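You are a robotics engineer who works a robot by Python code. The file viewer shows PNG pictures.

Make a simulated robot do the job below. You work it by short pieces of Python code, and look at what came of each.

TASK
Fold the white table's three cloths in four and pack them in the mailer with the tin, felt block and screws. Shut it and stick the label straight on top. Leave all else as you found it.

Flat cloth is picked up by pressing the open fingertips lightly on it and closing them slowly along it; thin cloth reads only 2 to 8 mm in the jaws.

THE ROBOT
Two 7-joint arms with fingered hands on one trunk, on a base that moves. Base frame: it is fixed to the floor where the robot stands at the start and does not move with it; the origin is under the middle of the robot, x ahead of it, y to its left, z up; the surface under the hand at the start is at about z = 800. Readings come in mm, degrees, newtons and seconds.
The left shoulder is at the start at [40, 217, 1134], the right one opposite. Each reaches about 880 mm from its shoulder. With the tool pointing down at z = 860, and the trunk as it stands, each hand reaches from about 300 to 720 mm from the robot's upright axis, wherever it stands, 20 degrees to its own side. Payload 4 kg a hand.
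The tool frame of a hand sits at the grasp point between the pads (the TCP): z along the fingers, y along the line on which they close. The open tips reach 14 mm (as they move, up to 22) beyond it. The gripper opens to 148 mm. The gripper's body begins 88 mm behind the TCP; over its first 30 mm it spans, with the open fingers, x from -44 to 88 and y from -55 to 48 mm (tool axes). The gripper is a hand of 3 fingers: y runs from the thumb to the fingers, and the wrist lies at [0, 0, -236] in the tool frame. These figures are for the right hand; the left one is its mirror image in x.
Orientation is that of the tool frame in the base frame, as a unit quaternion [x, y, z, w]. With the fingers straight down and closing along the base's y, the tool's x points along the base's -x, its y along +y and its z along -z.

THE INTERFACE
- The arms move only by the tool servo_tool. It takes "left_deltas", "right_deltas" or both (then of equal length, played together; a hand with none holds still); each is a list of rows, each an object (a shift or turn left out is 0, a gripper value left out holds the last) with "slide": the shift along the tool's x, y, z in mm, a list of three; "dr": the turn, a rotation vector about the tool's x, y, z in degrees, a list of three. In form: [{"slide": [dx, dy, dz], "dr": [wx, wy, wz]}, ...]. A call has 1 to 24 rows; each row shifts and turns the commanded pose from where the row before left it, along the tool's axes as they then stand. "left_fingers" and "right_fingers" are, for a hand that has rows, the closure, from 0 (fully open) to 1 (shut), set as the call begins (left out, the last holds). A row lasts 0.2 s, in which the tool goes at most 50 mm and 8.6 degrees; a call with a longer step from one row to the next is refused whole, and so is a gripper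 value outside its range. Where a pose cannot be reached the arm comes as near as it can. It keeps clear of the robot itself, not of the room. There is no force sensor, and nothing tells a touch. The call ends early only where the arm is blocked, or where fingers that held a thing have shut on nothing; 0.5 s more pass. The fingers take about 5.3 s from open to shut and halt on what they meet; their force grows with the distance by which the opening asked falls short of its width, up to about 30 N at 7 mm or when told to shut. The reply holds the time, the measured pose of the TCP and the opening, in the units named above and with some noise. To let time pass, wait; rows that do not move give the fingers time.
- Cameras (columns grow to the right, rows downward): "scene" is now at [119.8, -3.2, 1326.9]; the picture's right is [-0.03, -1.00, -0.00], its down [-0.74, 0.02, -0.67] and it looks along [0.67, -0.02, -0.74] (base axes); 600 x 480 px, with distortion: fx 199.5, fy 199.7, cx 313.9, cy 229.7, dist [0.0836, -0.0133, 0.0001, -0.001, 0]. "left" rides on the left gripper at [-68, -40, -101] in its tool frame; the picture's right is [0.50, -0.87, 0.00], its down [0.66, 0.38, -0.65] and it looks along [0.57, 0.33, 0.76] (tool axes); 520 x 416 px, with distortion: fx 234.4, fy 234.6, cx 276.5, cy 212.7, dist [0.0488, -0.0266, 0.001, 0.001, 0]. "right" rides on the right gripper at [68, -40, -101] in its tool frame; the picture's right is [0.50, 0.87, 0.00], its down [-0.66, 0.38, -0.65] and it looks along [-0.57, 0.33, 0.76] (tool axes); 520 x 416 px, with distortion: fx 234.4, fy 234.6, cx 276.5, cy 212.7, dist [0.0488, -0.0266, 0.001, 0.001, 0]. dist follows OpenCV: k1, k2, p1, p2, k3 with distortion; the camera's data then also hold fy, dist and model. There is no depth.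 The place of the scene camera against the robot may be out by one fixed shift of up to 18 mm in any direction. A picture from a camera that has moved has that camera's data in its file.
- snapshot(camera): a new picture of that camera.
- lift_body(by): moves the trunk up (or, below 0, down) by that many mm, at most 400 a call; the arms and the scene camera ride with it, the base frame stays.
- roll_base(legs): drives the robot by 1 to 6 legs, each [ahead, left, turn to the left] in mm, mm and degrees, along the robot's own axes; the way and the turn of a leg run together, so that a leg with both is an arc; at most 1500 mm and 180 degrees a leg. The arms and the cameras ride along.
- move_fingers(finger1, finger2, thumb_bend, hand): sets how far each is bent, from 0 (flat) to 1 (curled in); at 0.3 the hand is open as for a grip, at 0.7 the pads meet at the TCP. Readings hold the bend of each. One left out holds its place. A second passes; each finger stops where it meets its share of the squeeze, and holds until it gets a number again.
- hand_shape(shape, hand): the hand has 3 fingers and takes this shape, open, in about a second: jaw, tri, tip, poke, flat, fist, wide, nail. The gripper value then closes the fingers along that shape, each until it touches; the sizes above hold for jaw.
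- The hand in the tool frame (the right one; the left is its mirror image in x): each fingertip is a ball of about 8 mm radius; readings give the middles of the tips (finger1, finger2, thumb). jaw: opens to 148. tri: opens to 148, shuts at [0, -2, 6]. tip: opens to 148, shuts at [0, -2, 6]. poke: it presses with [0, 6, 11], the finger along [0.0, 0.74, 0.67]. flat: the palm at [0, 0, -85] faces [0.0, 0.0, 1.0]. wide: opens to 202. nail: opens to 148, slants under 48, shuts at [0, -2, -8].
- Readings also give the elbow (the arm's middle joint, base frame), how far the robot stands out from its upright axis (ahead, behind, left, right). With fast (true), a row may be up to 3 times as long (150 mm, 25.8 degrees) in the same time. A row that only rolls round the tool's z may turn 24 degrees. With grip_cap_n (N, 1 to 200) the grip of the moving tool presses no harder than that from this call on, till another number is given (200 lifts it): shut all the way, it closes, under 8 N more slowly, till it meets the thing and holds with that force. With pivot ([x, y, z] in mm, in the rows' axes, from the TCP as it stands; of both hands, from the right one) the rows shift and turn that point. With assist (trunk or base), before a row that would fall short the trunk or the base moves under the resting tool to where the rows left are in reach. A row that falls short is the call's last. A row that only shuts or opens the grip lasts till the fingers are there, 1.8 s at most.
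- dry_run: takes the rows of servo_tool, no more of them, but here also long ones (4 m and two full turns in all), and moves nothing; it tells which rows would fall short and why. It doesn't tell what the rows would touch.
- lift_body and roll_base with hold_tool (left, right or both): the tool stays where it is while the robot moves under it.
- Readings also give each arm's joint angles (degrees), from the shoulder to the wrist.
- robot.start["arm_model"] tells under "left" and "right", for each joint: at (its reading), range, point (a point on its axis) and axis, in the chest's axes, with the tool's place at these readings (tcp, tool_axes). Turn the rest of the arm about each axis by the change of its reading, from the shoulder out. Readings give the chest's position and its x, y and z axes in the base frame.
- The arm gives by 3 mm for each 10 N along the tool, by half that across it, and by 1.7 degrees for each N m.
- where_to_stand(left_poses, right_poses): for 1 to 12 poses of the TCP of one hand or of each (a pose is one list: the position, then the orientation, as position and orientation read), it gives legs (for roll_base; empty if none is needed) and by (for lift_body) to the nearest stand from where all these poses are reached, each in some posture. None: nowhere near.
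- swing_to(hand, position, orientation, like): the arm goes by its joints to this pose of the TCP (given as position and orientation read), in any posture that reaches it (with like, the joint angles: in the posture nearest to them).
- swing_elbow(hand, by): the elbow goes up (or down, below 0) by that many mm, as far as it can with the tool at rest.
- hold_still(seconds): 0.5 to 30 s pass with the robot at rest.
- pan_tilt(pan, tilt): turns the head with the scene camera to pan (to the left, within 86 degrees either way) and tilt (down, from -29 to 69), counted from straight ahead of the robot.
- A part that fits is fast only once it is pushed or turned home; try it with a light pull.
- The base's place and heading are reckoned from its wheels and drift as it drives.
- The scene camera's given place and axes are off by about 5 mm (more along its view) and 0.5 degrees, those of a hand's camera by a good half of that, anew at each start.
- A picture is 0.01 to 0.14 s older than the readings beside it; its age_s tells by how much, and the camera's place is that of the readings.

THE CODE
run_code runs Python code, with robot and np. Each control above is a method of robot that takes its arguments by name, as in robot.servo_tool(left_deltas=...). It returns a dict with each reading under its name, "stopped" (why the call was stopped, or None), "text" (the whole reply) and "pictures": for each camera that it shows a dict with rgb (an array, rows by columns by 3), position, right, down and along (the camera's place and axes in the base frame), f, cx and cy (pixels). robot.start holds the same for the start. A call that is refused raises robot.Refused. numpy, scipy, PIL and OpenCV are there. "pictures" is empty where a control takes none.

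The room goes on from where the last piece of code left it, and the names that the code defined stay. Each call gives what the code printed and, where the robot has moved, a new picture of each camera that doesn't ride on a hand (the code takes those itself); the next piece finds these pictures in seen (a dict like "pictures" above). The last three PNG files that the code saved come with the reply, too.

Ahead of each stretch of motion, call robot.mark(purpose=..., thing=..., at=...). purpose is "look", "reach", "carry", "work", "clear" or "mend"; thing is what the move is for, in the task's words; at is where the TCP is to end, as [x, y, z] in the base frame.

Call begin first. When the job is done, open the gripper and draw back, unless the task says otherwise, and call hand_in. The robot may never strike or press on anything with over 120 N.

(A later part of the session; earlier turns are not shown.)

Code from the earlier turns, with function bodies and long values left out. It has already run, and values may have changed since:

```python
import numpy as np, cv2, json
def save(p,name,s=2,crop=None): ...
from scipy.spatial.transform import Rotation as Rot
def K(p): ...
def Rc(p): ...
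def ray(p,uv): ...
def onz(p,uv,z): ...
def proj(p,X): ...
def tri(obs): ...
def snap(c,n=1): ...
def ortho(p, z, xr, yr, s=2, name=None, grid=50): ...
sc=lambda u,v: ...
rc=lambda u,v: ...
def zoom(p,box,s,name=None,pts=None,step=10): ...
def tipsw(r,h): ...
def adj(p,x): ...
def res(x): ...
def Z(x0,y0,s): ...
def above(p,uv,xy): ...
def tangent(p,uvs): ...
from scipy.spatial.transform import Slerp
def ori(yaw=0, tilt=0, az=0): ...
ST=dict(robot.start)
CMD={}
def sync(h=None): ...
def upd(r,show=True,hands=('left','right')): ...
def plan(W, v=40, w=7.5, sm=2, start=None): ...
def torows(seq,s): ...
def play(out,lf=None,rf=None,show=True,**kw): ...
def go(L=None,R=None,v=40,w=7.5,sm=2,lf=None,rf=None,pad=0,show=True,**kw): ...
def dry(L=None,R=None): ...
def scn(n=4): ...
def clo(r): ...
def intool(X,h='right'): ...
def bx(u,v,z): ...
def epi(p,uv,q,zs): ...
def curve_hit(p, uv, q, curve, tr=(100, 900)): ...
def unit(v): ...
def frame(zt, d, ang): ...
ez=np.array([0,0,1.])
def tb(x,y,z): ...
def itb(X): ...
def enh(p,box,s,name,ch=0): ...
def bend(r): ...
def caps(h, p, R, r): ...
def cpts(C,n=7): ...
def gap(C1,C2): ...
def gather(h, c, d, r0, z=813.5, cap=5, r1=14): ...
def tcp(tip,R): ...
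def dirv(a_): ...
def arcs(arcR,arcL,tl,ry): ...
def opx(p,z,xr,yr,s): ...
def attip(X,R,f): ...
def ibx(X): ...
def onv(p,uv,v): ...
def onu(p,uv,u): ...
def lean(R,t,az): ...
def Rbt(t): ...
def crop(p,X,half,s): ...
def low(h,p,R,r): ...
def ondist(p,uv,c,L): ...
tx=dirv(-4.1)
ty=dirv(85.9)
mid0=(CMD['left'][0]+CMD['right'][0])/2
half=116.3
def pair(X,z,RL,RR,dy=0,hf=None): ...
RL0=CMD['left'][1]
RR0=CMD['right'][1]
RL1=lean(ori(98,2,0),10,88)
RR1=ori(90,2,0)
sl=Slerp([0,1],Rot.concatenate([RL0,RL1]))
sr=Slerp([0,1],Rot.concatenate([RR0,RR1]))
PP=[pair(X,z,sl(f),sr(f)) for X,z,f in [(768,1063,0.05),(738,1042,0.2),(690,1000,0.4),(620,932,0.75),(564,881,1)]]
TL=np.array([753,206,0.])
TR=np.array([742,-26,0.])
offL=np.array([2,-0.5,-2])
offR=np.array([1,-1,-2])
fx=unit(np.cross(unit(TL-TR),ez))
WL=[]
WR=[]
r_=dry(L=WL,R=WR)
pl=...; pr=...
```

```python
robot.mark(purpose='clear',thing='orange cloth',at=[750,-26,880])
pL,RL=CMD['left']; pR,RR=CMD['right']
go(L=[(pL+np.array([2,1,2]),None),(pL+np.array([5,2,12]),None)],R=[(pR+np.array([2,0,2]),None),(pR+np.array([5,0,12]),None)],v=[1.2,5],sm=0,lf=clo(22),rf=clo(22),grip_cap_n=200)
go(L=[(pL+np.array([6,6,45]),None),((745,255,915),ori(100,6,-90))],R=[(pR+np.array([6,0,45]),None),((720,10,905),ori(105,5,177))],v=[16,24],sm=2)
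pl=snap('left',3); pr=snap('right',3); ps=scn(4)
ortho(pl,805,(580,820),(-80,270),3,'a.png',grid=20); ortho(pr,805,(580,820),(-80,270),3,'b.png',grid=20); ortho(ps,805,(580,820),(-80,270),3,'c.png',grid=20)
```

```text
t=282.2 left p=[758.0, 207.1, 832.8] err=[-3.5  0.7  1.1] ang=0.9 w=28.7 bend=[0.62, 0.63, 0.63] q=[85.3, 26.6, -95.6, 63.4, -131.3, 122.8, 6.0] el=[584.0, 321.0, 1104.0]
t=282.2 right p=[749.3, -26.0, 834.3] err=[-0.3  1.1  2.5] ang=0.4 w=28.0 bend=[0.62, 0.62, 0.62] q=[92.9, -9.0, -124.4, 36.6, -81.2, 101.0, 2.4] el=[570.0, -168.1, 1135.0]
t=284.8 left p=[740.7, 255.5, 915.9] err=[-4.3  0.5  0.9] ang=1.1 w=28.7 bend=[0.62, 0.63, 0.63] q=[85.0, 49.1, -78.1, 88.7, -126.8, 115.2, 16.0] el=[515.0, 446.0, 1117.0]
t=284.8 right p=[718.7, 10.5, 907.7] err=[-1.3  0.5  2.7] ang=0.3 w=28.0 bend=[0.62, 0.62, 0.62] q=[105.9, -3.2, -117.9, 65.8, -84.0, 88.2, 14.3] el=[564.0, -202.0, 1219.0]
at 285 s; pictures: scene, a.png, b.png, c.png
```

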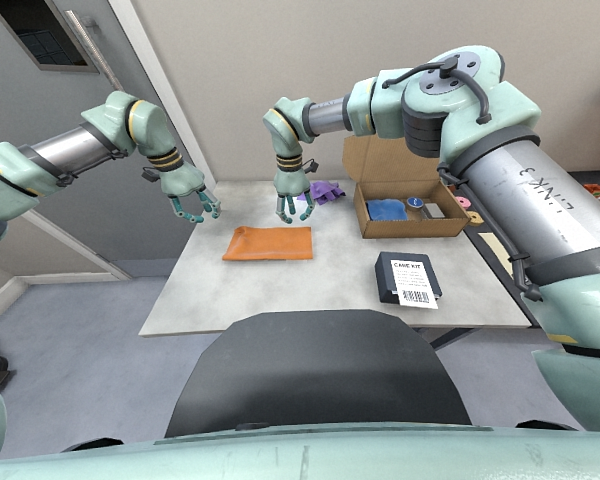

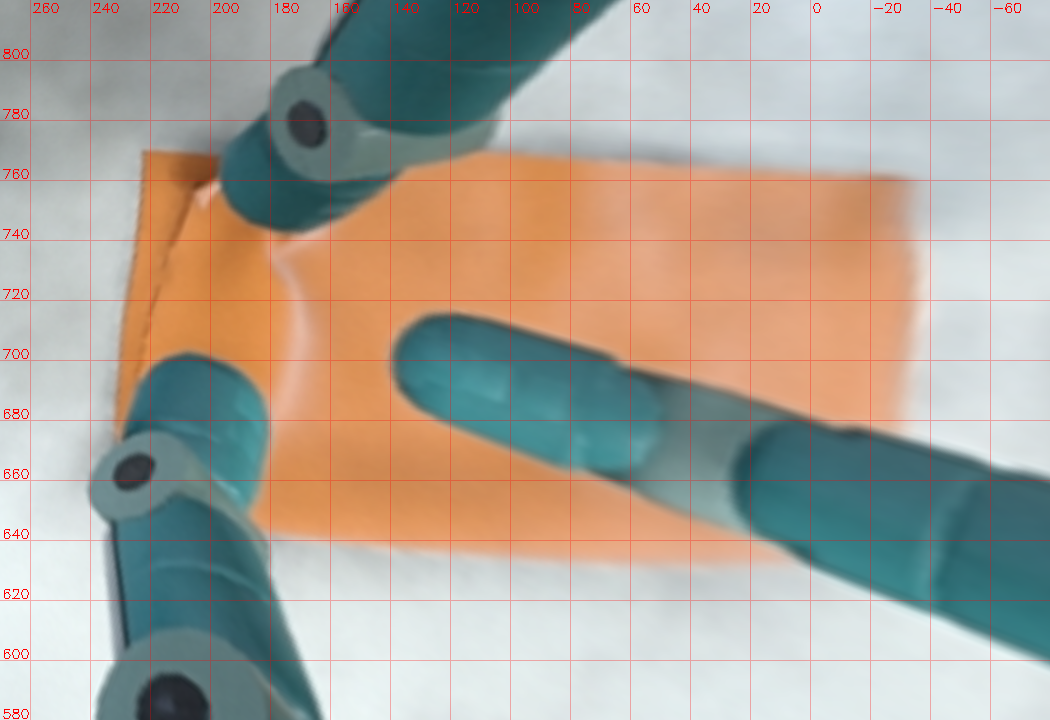

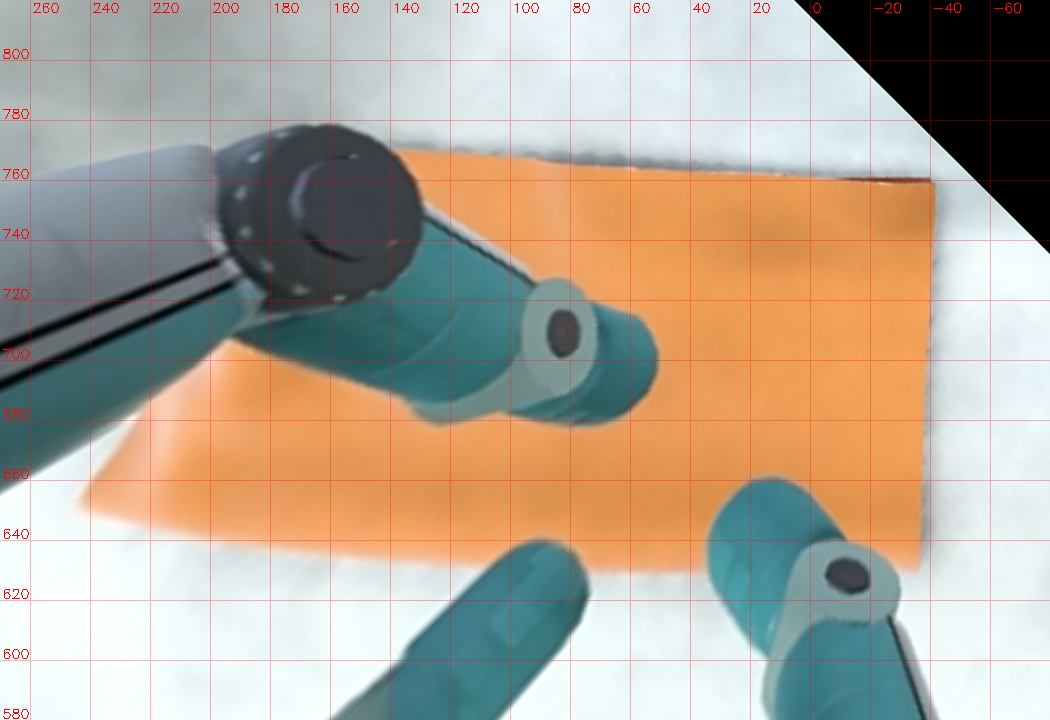

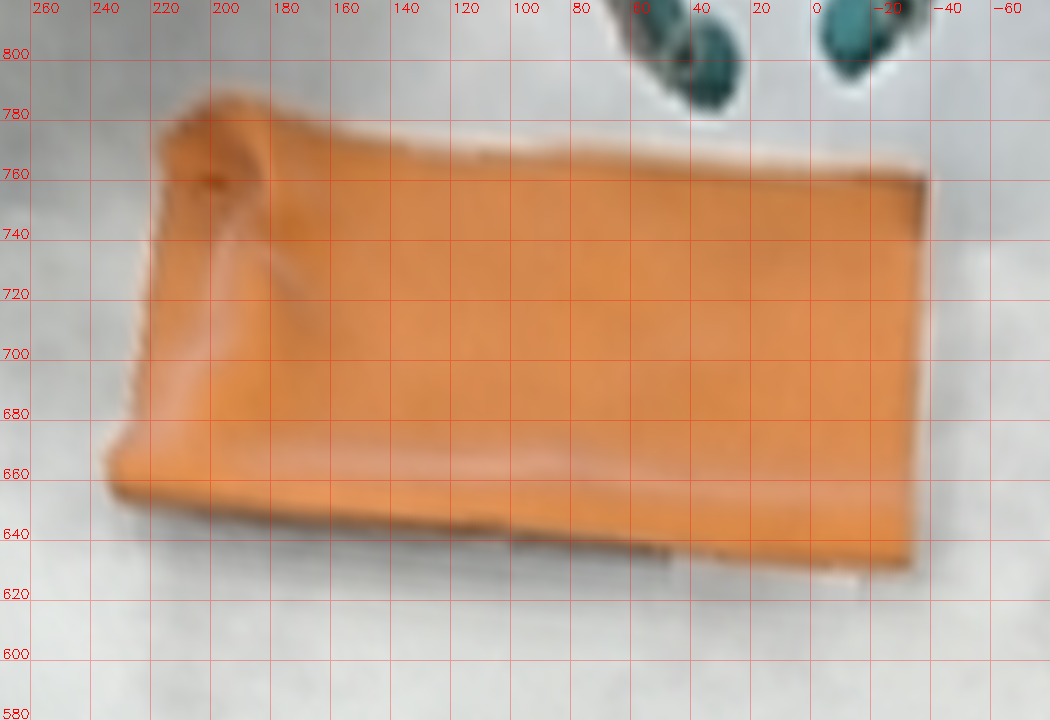

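```python
zoom(pl,(150,60,400,310),4,'a.png',step=10); zoom(ps,(210,215,270,270),16,'b.png',step=5)
```

```text
at 285 s; pictures: a.png, b.png
```

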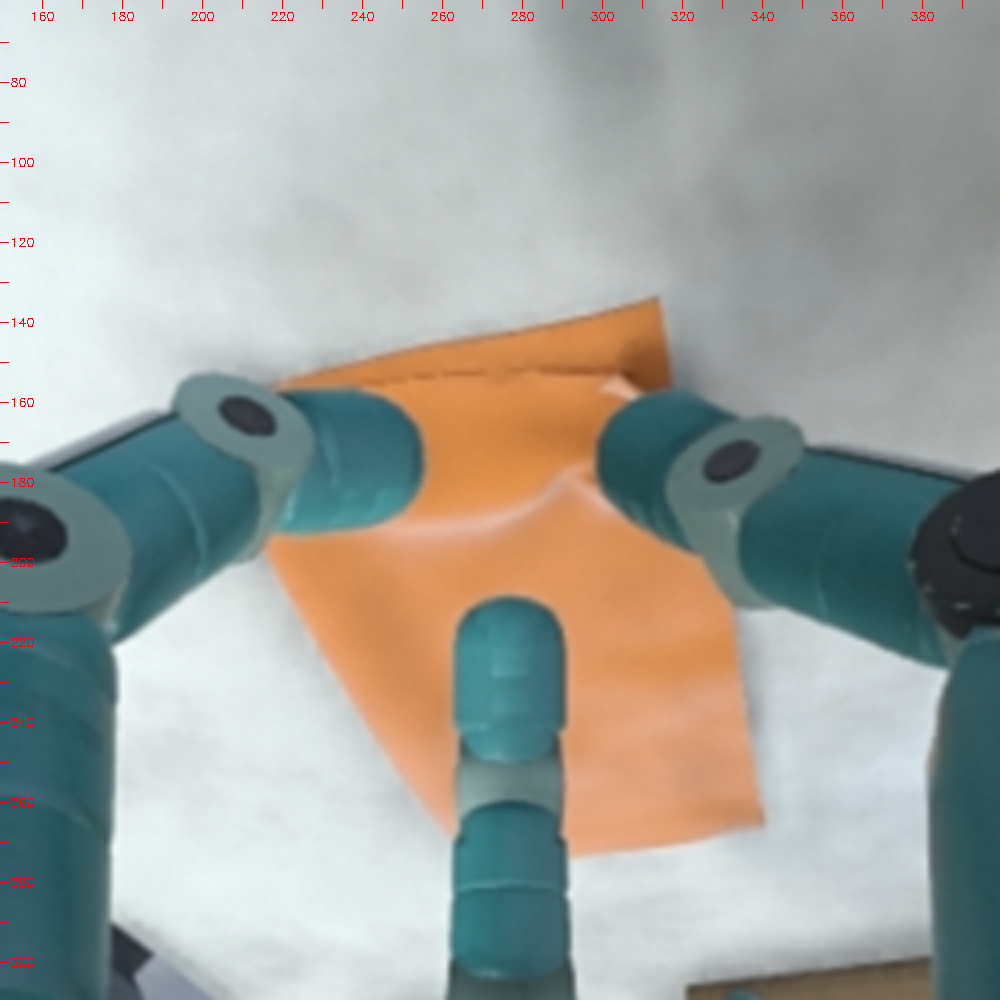

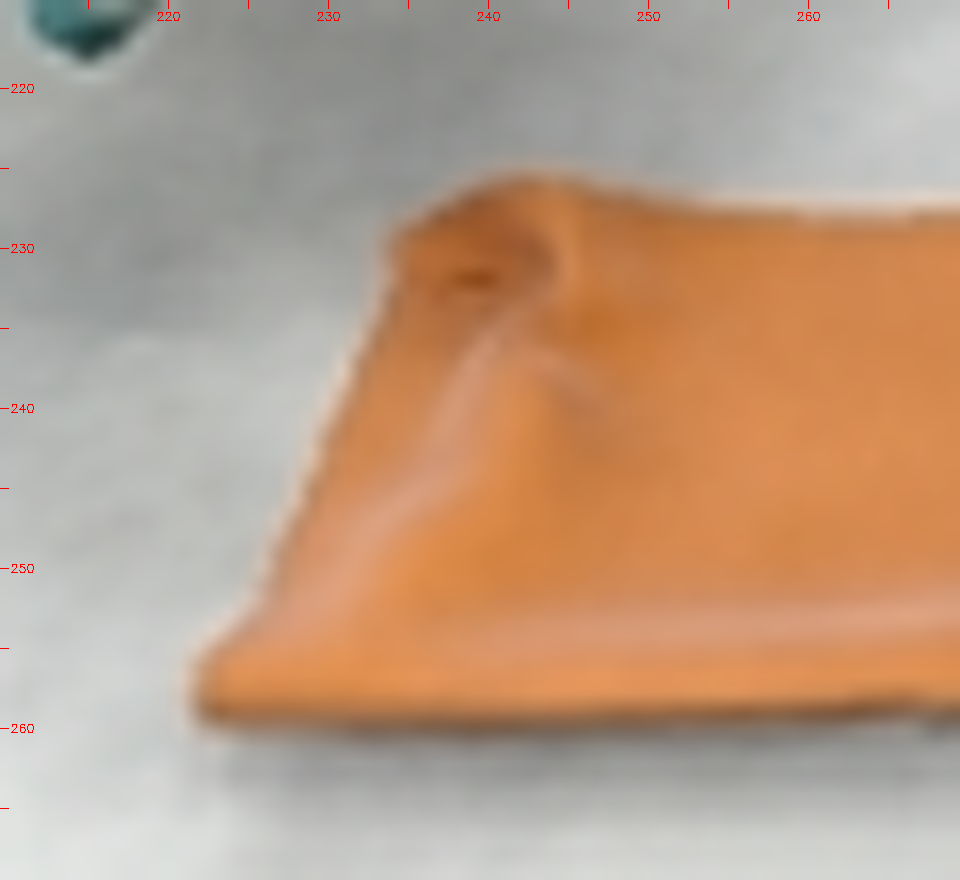

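```python
Rg=ori(177); c=np.array([698,77,0.])
r_=dry(R=[(c+850*ez,Rg),(c+811*ez,None),(c+990*ez,None)])
robot.mark(purpose='reach',thing='orange cloth',at=[698,77,811])
go(R=[(c+840*ez,Rg)],v=26,w=8.2,sm=1,rf=clo(12))
upd(robot.move_fingers(thumb_bend=bend(43),hand='right'),hands=['right']); print(ST['right_fingertips'])
pr=snap('right',3); ortho(pr,803,(580,820),(-80,270),3,'a.png',grid=20); print(tipsw(ST,'right'))
```

```text
every row is in reach
right fingertips at the last pose, as now bent (base frame): [[715.0, 66.0, 986.0], [677.0, 68.0, 986.0], [698.0, 100.0, 986.0]]
t=287.3 right p=[696.7, 77.5, 842.6] err=[-1.3  0.5  2.6] ang=0.3 w=8.4 bend=[0.68, 0.68, 0.68] q=[99.8, -10.9, -118.0, 67.2, -91.0, 79.1, -42.0] el=[565.0, -154.0, 1179.0]
t=288.2 right p=[697.1, 77.7, 842.1] err=[-0.9  0.7  2.1] ang=0.2 w=35.0 bend=[0.68, 0.68, 0.51] q=[99.7, -11.0, -118.0, 67.1, -91.0, 79.1, -41.9] el=[565.0, -153.0, 1179.0]
[[9.4, 7.0, 6.0], [-10.6, 6.1, 6.6], [-0.4, -42.9, 5.9]]
[[706.1  70.2 836.1]
 [686.2  72.2 835.5]
 [699.  120.6 836.2]]
at 288 s; pictures: scene, a.png
```

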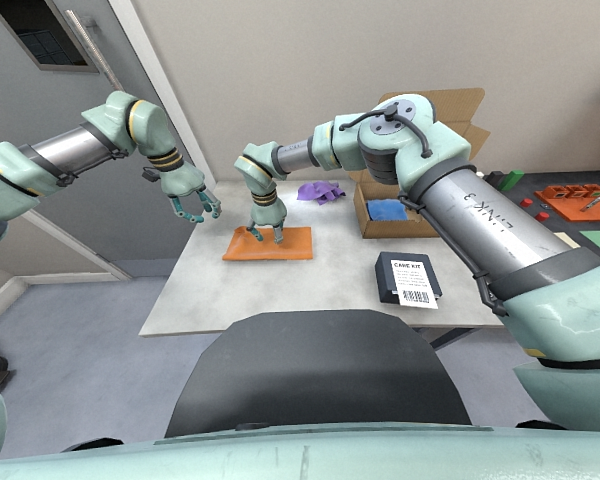

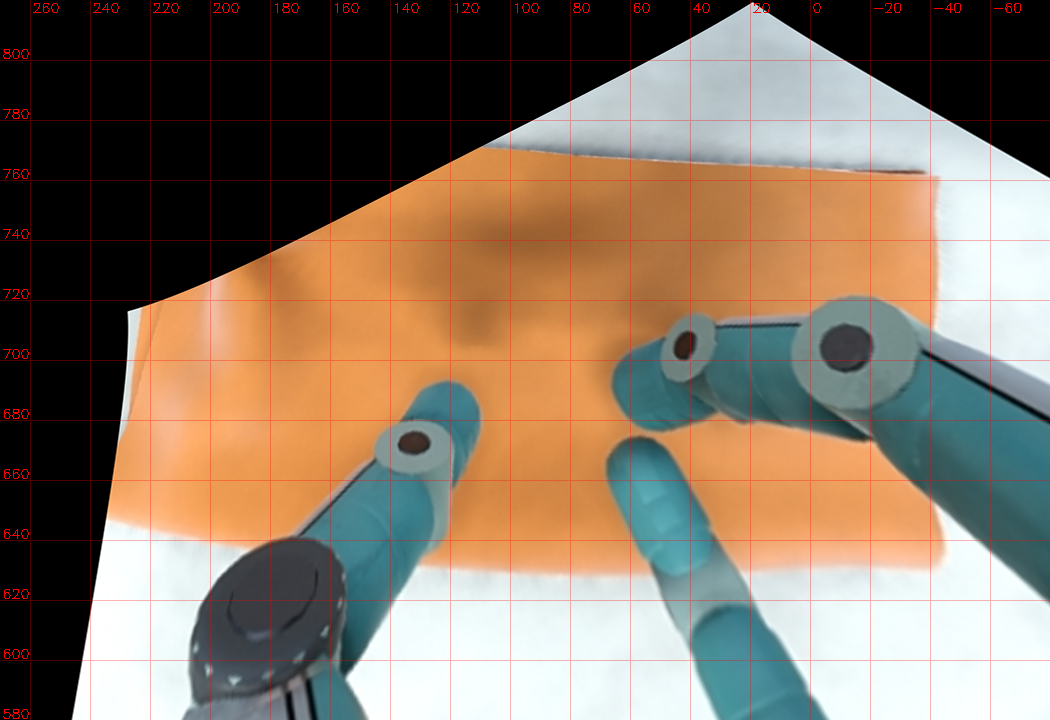

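```python
robot.mark(purpose='work',thing='orange cloth',at=[698,75,811])
c=np.array([699,75.5,0.])
go(R=[(c+811.3*ez,None)],v=9,sm=1,grip_cap_n=9)
upd(robot.move_fingers(thumb_bend=bend(28),hand='right'),hands=['right']); print(ST['right_fingertips'])
p1=snap('right',2)
upd(robot.move_fingers(thumb_bend=bend(13),hand='right'),hands=['right']); print(ST['right_fingertips'])
pr=snap('right',3); pl=snap('left',3)
zoom(p1,(100,0,460,330),3,'a.png',step=20); zoom(pr,(100,0,460,330),3,'b.png',step=20); zoom(pl,(190,110,370,300),5,'c.png',step=10)
```

```text
t=289.6 right p=[697.8, 76.5, 815.7] err=[-1.2  1.   4.4] ang=0.4 w=35.0 bend=[0.69, 0.68, 0.51] q=[96.7, -11.3, -119.2, 65.7, -92.2, 77.0, -41.3] el=[566.0, -151.0, 1160.0]
t=290.7 right p=[698.1, 77.0, 816.0] err=[-0.9  1.5  4.7] ang=0.5 w=21.7 bend=[0.68, 0.68, 0.59] q=[96.7, -11.2, -119.1, 65.8, -92.2, 76.9, -41.3] el=[566.0, -152.0, 1160.0]
[[8.7, 6.0, 4.2], [-9.7, 6.3, 4.5], [0.3, -28.3, 5.8]]
t=292.1 right p=[698.3, 76.9, 816.0] err=[-0.7  1.4  4.7] ang=0.5 w=9.1 bend=[0.68, 0.68, 0.66] q=[96.7, -11.2, -119.1, 65.8, -92.1, 76.9, -41.3] el=[566.0, -152.0, 1160.0]
[[10.1, 6.1, 4.7], [-9.7, 6.3, 4.5], [-0.1, -16.0, 6.1]]
at 292 s; pictures: scene, a.png, b.png, c.png
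```

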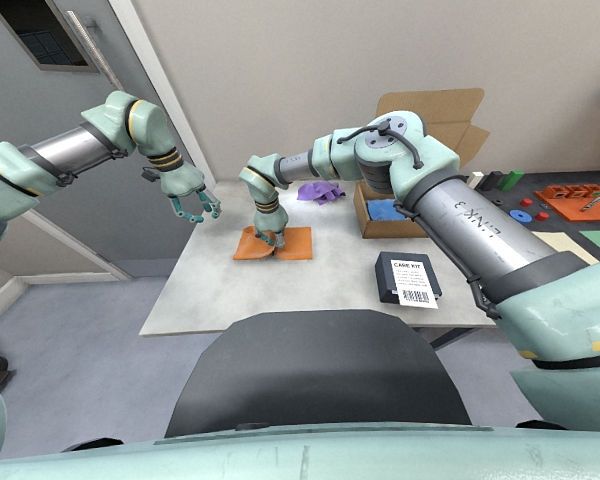

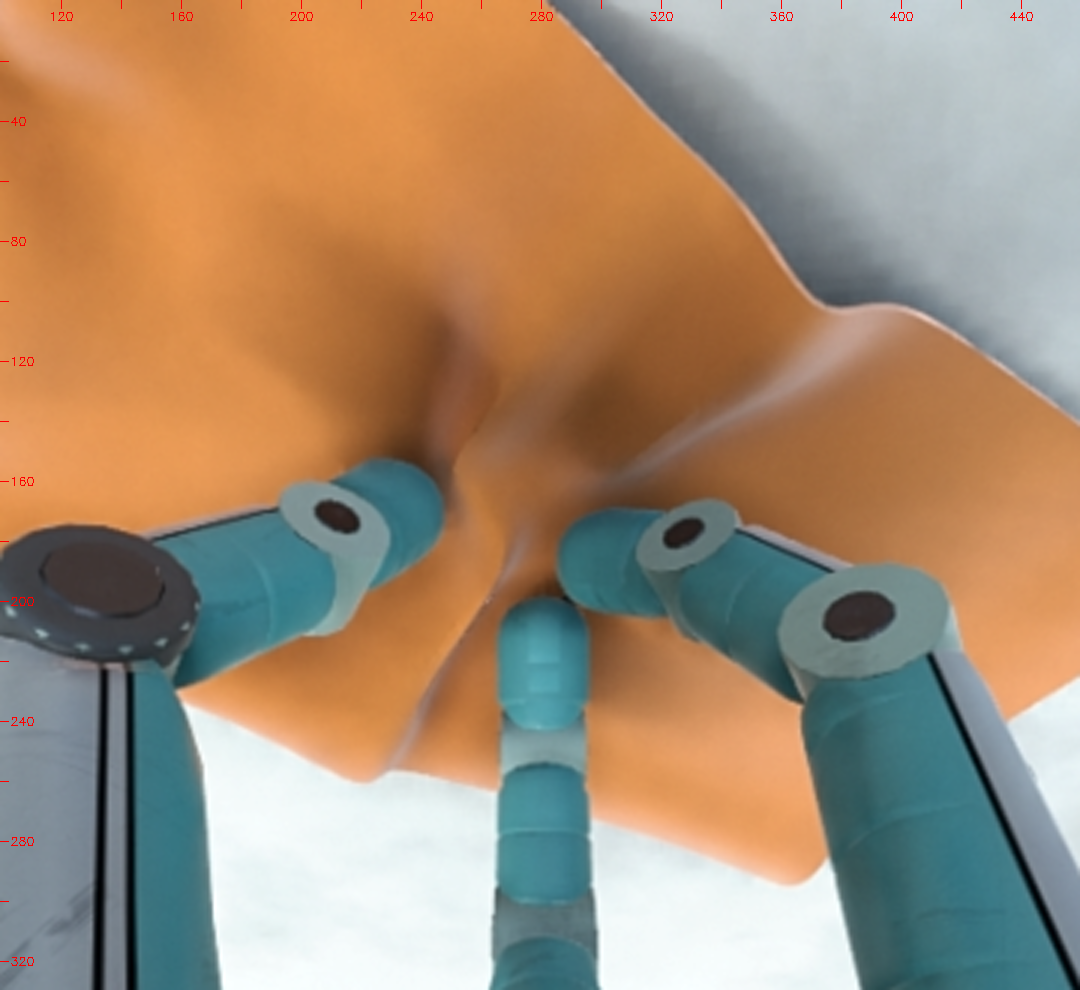

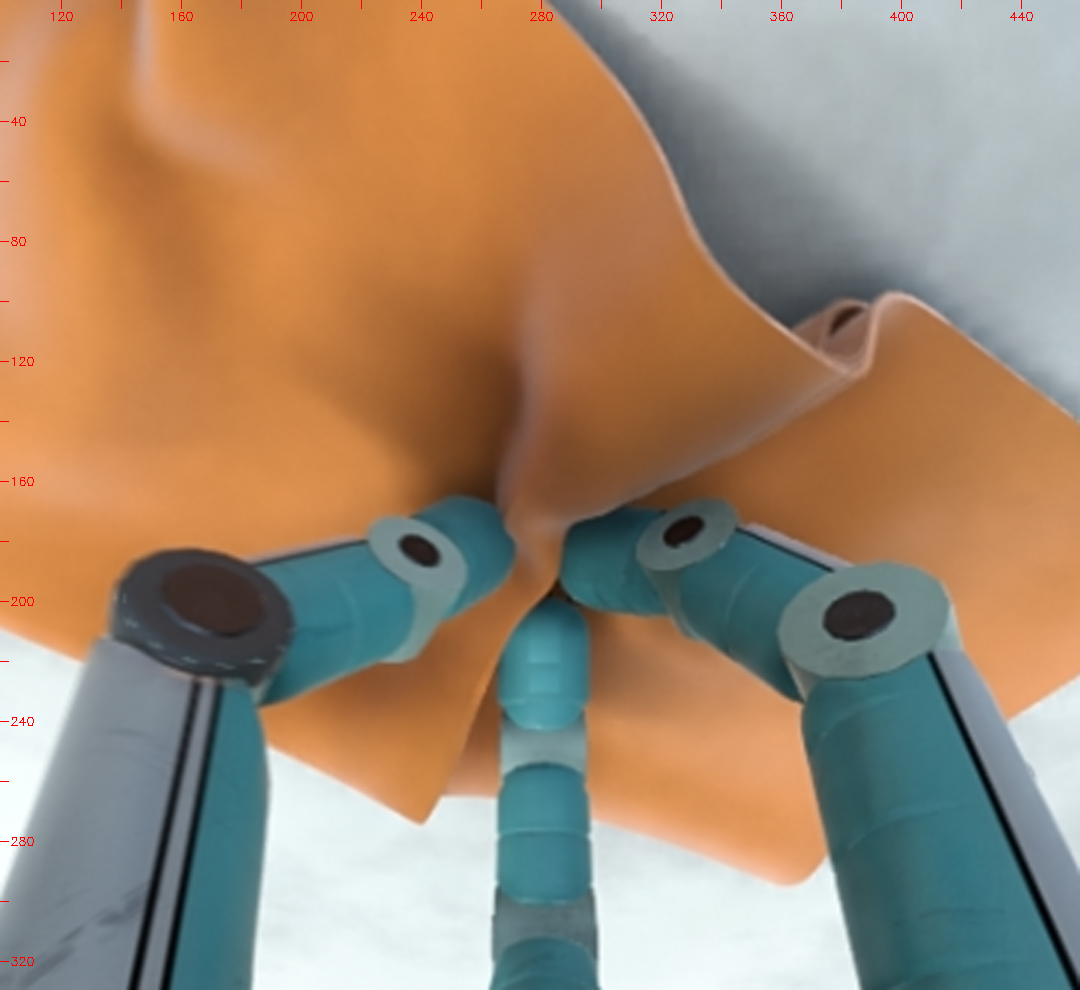

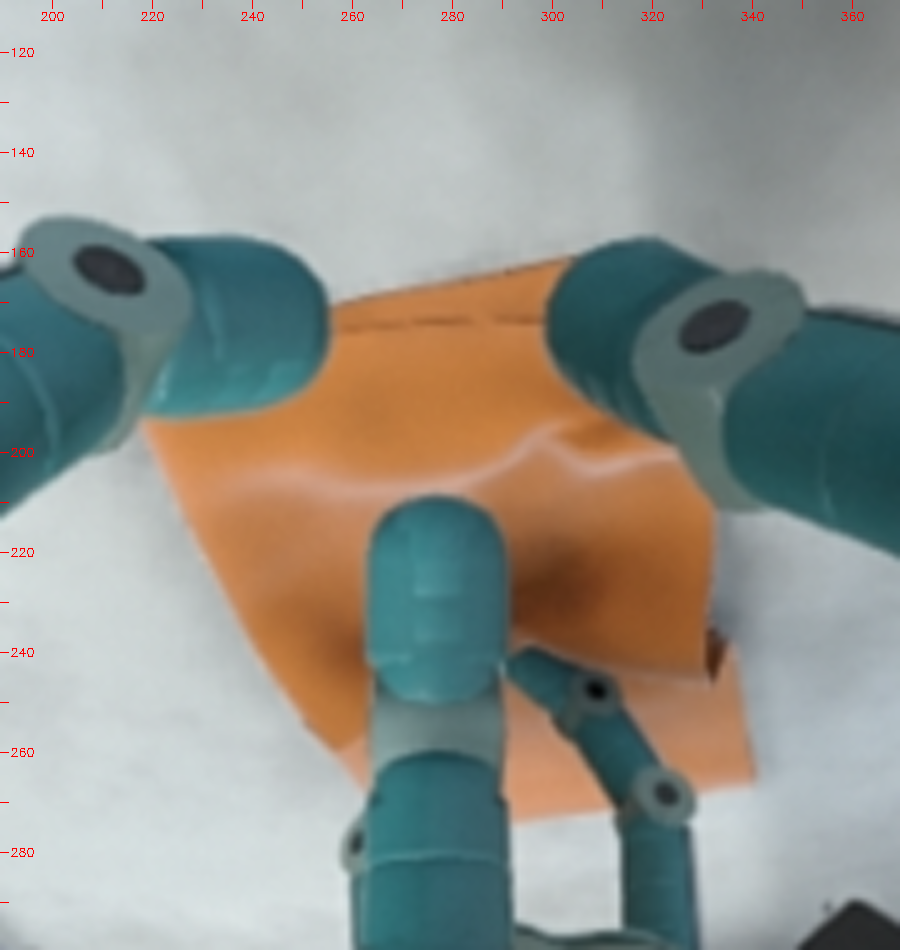

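```python
go(R=[(c+812.5*ez,None)],v=0.4,sm=0,rf=1.0,grip_cap_n=9); print(ST['right_fingertips'])
p0=CMD['right'][0]
go(R=[(p0+np.array([0,1,40]),None)],v=10,sm=1)
pr=snap('right',2); pl=snap('left',2); ps=scn(2); print(ST['right_fingertips'])
zoom(pr,(100,0,460,330),3,'a.png',step=20); zoom(ps,(220,190,330,275),9,'b.png',step=10); zoom(pl,(190,130,370,320),5,'c.png',step=10)
```

```text
t=293.8 right p=[698.3, 76.5, 816.2] err=[-0.7  1.   3.7] ang=0.4 w=4.9 bend=[0.71, 0.71, 0.67] q=[96.8, -11.3, -119.2, 65.9, -92.2, 76.9, -41.2] el=[566.0, -152.0, 1161.0]
[[6.3, 3.3, 5.3], [-4.6, 3.0, 4.8], [0.0, -11.9, 4.9]]
t=295.4 right p=[698.1, 76.9, 854.6] err=[-0.9  0.4  2.1] ang=0.2 w=4.5 bend=[0.71, 0.71, 0.67] q=[101.0, -10.6, -117.5, 67.4, -90.5, 80.1, -42.6] el=[564.0, -155.0, 1187.0]
[[6.3, 3.3, 5.3], [-4.6, 3.0, 4.8], [0.0, -11.9, 4.9]]
at 295 s; pictures: scene, a.png, b.png, c.png
```

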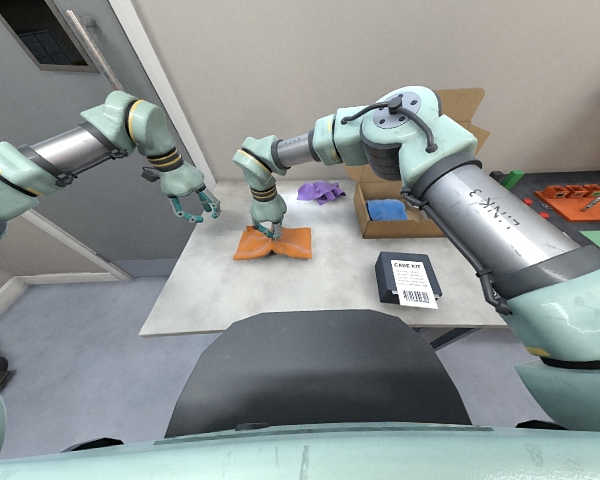

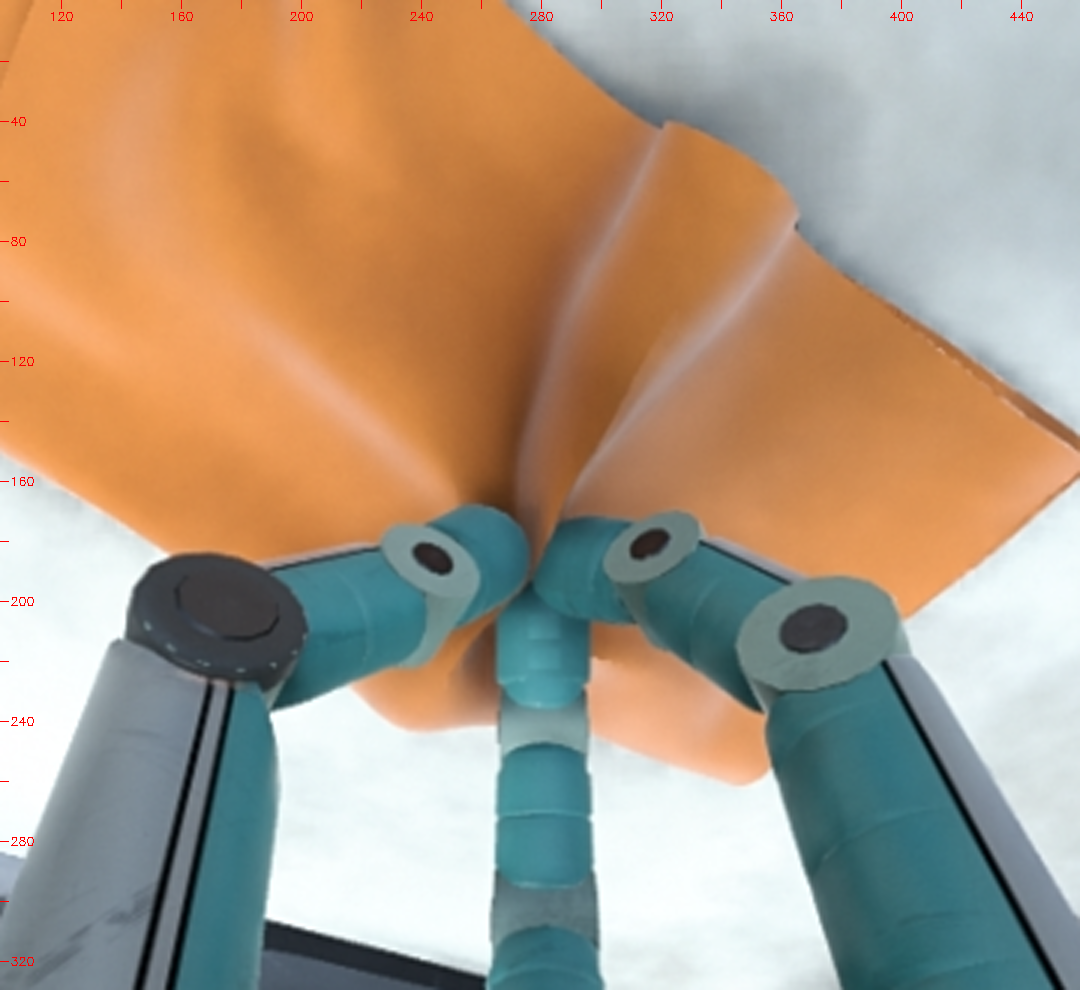

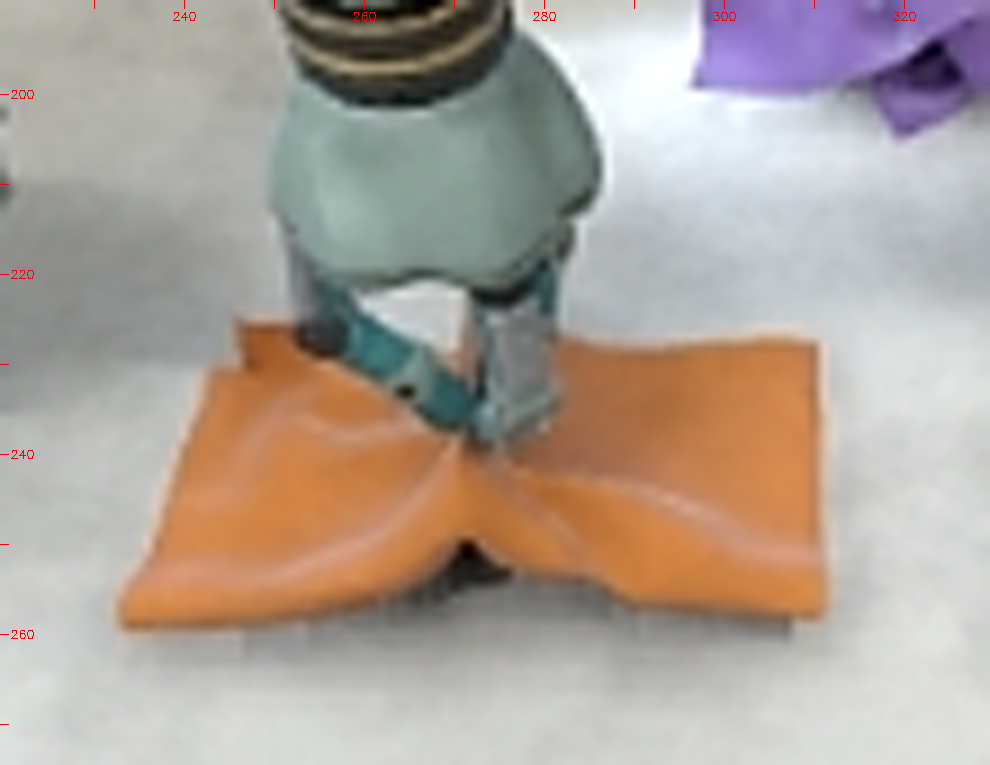

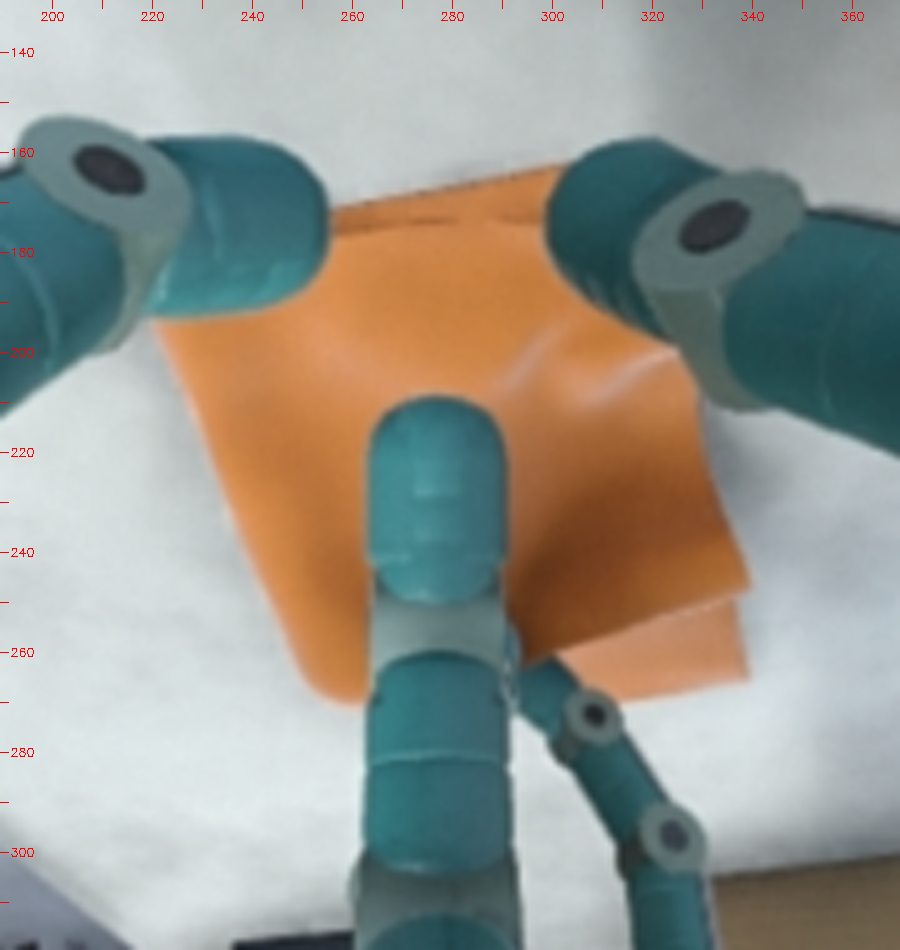

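```python
print(ST['time'], ST['right_position'], CMD['right'][0], ST['right_fingertips'])
r=robot.snapshot(camera='right'); print(r['text'][:500])
ps=scn(2); zoom(ps,(220,190,330,275),9,'b.png',step=10)
```

```text
295.4 [698.1, 76.9, 854.6] [699.   76.5 852.5] [[6.3, 3.3, 5.3], [-4.6, 3.0, 4.8], [0.0, -11.9, 4.9]]
taken
at 295 s; pictures: b.png
```

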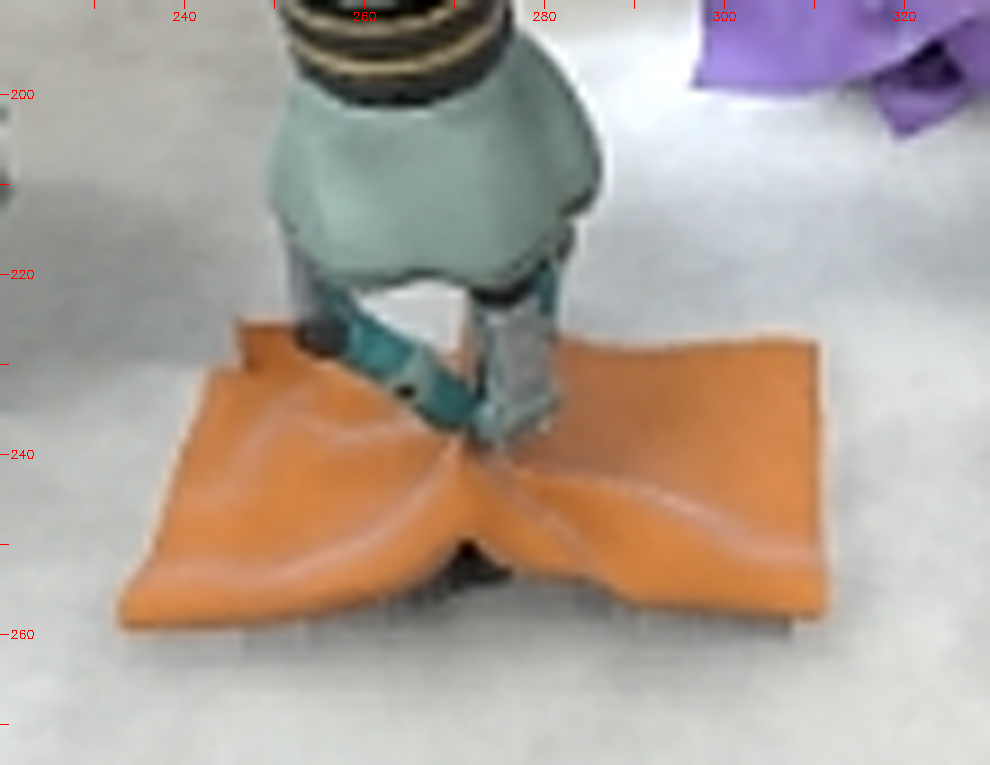

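```python
p0=CMD['right'][0]
go(R=[(p0+np.array([0,0,70]),None),(p0+np.array([3,-8,135]),None)],v=[16,18],sm=2,pad=2)
pr=snap('right',2); pl=snap('left',2); ps=scn(2); print(ST['right_fingertips'])
zoom(pr,(100,0,460,330),3,'a.png',step=20); zoom(ps,(215,150,325,260),9,'b.png',step=10); zoom(pl,(170,190,390,380),5,'c.png',step=10)
```

```text
t=298.1 right p=[700.2, 69.3, 990.0] err=[-1.8  0.8  2.5] ang=0.2 w=4.5 bend=[0.71, 0.71, 0.67] q=[114.4, -8.7, -112.7, 65.9, -84.7, 93.0, -52.5] el=[543.0, -164.0, 1270.0]
[[6.3, 3.3, 5.3], [-4.6, 3.0, 4.8], [0.0, -11.9, 4.9]]
at 298 s; pictures: scene, a.png, b.png, c.png
```

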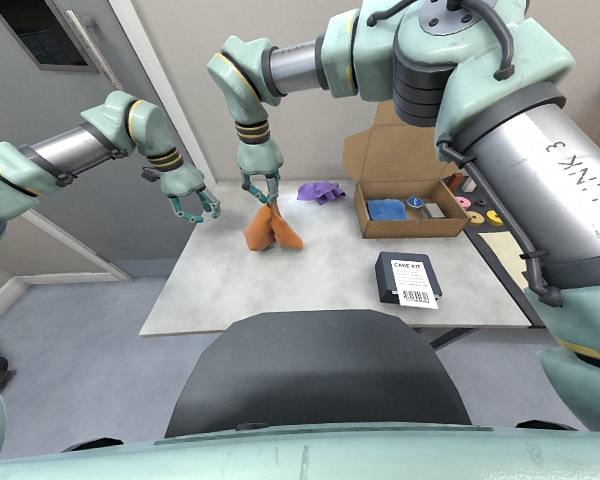

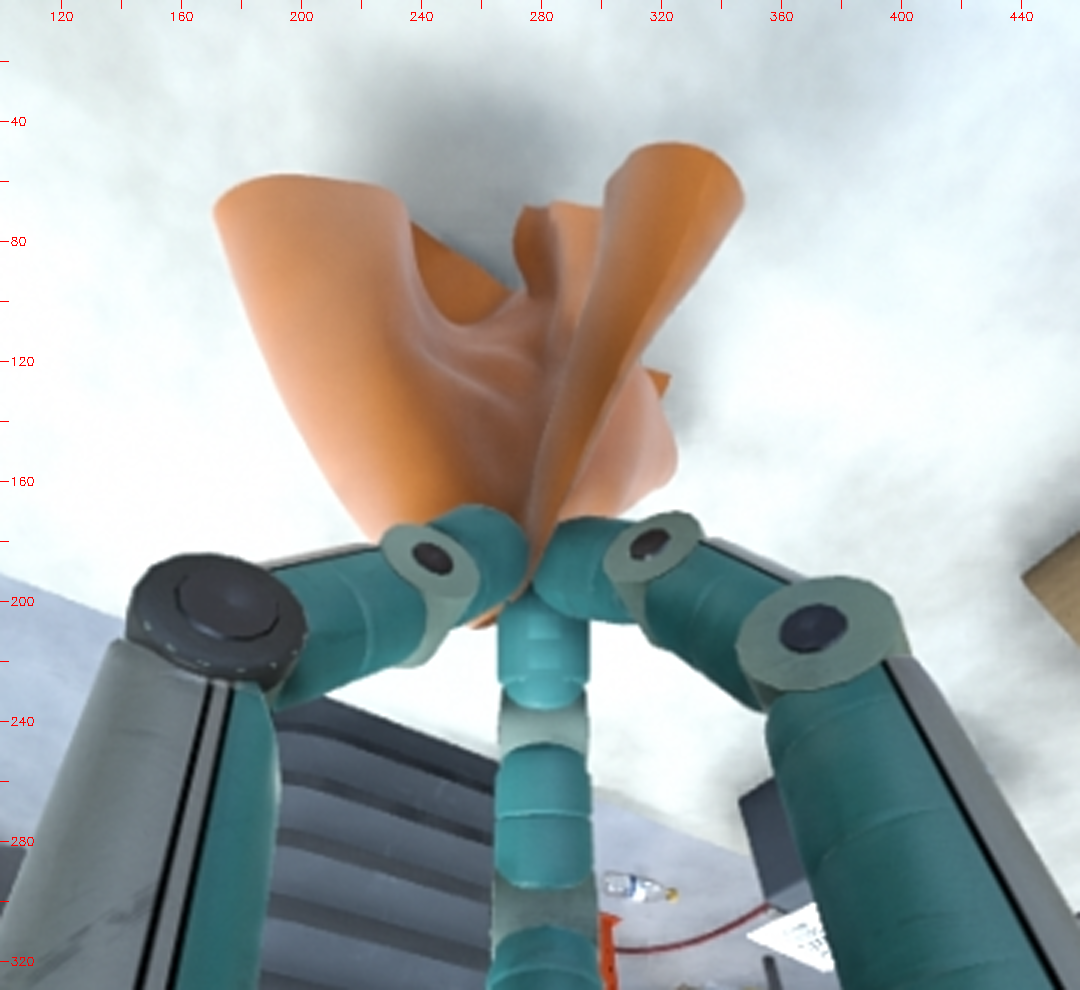

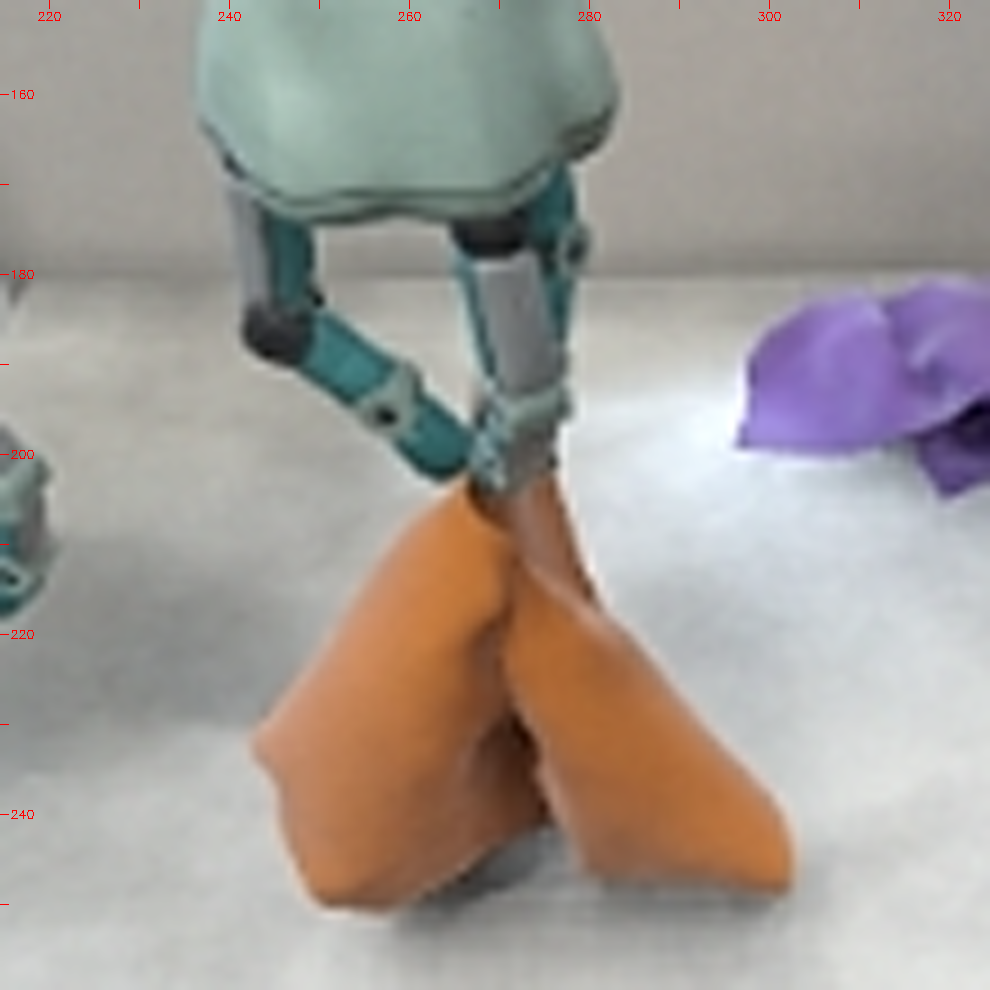

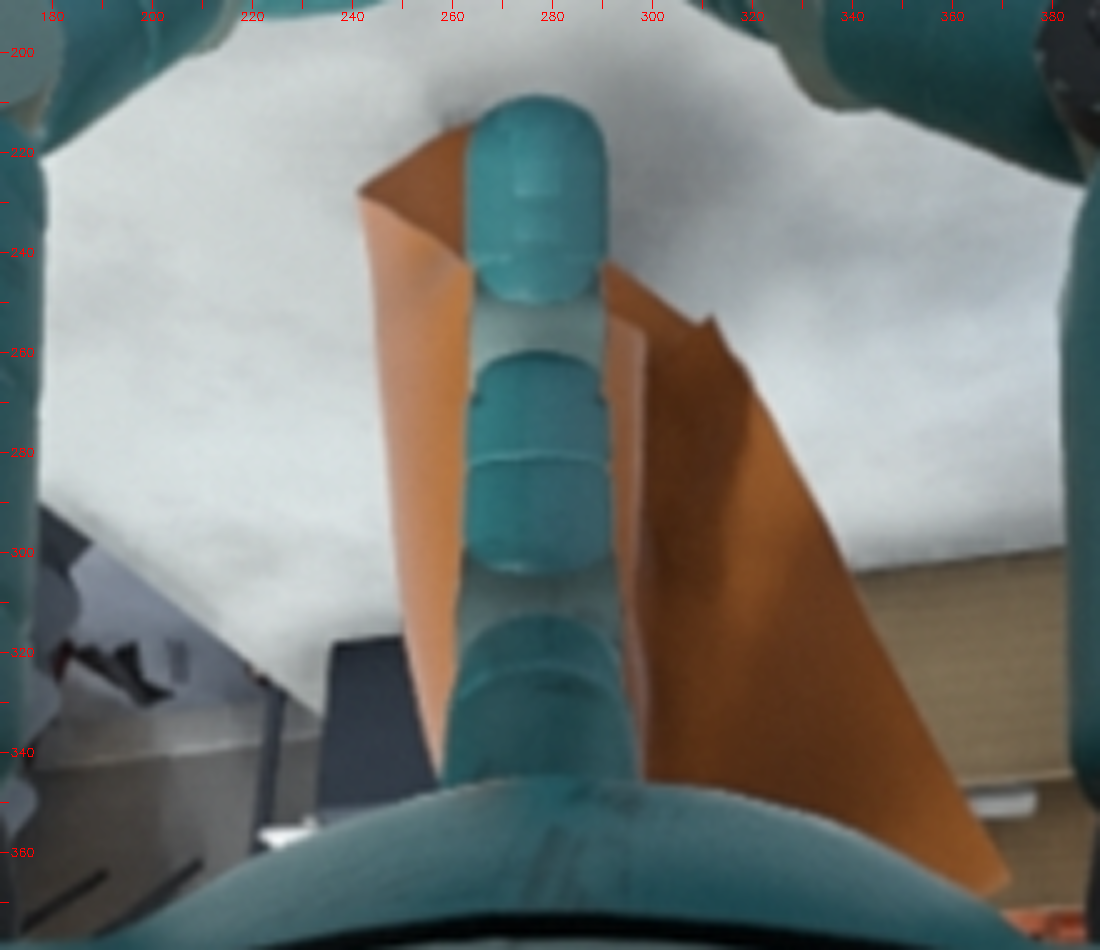

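```python
pr=snap('right',3); pl=snap('left',3); ps=scn(4)
print(tri([(pl,(241,228)),(ps,(249,250))]), tri([(pl,(298,256)),(ps,(243,233))]), tri([(pl,(312,253)),(pr,(283,67))]), tri([(pl,(371,366)),(pr,(325,48))]))
print(tri([(pr,(323,125)),(ps,(302,248))]), tri([(pr,(171,68)),(ps,(243,233))]), tri([(pr,(237,74)),(ps,(256,250))]))
zoom(pr,(150,30,370,200),5,'a.png',step=10); zoom(ps,(230,190,315,260),12,'b.png',step=5); zoom(pl,(220,195,390,385),5,'c.png',step=10)
print(pl['position'],pr['position'])
```

```text
(array([661.4, 149.5, 831.5]), [[-0.4, -0.2], [0.1, -0.2]]) (array([712.7, 154.6, 874.3]), [[-16.3, -9.6], [2.9, -5.8]]) (array([734.2,  80.8, 841.2]), [[2.0, -0.6], [-1.5, 3.1]]) (array([767.8,  80. , 966.6]), [[0.1, -0.0], [-0.2, 0.3]])
(array([694.4,  -4.6, 775.1]), [[0.1, 0.0], [-0.1, 0.0]]) (array([698.1, 163.4, 866.3]), [[0.6, 0.2], [-0.2, -0.0]]) (array([696.6, 130.5, 784.2]), [[-11.2, -2.8], [4.0, -0.8]])
[ 767.9  342.3 1009.2] [ 770.2  104.8 1090.4]
at 299 s; pictures: a.png, b.png, c.png
```

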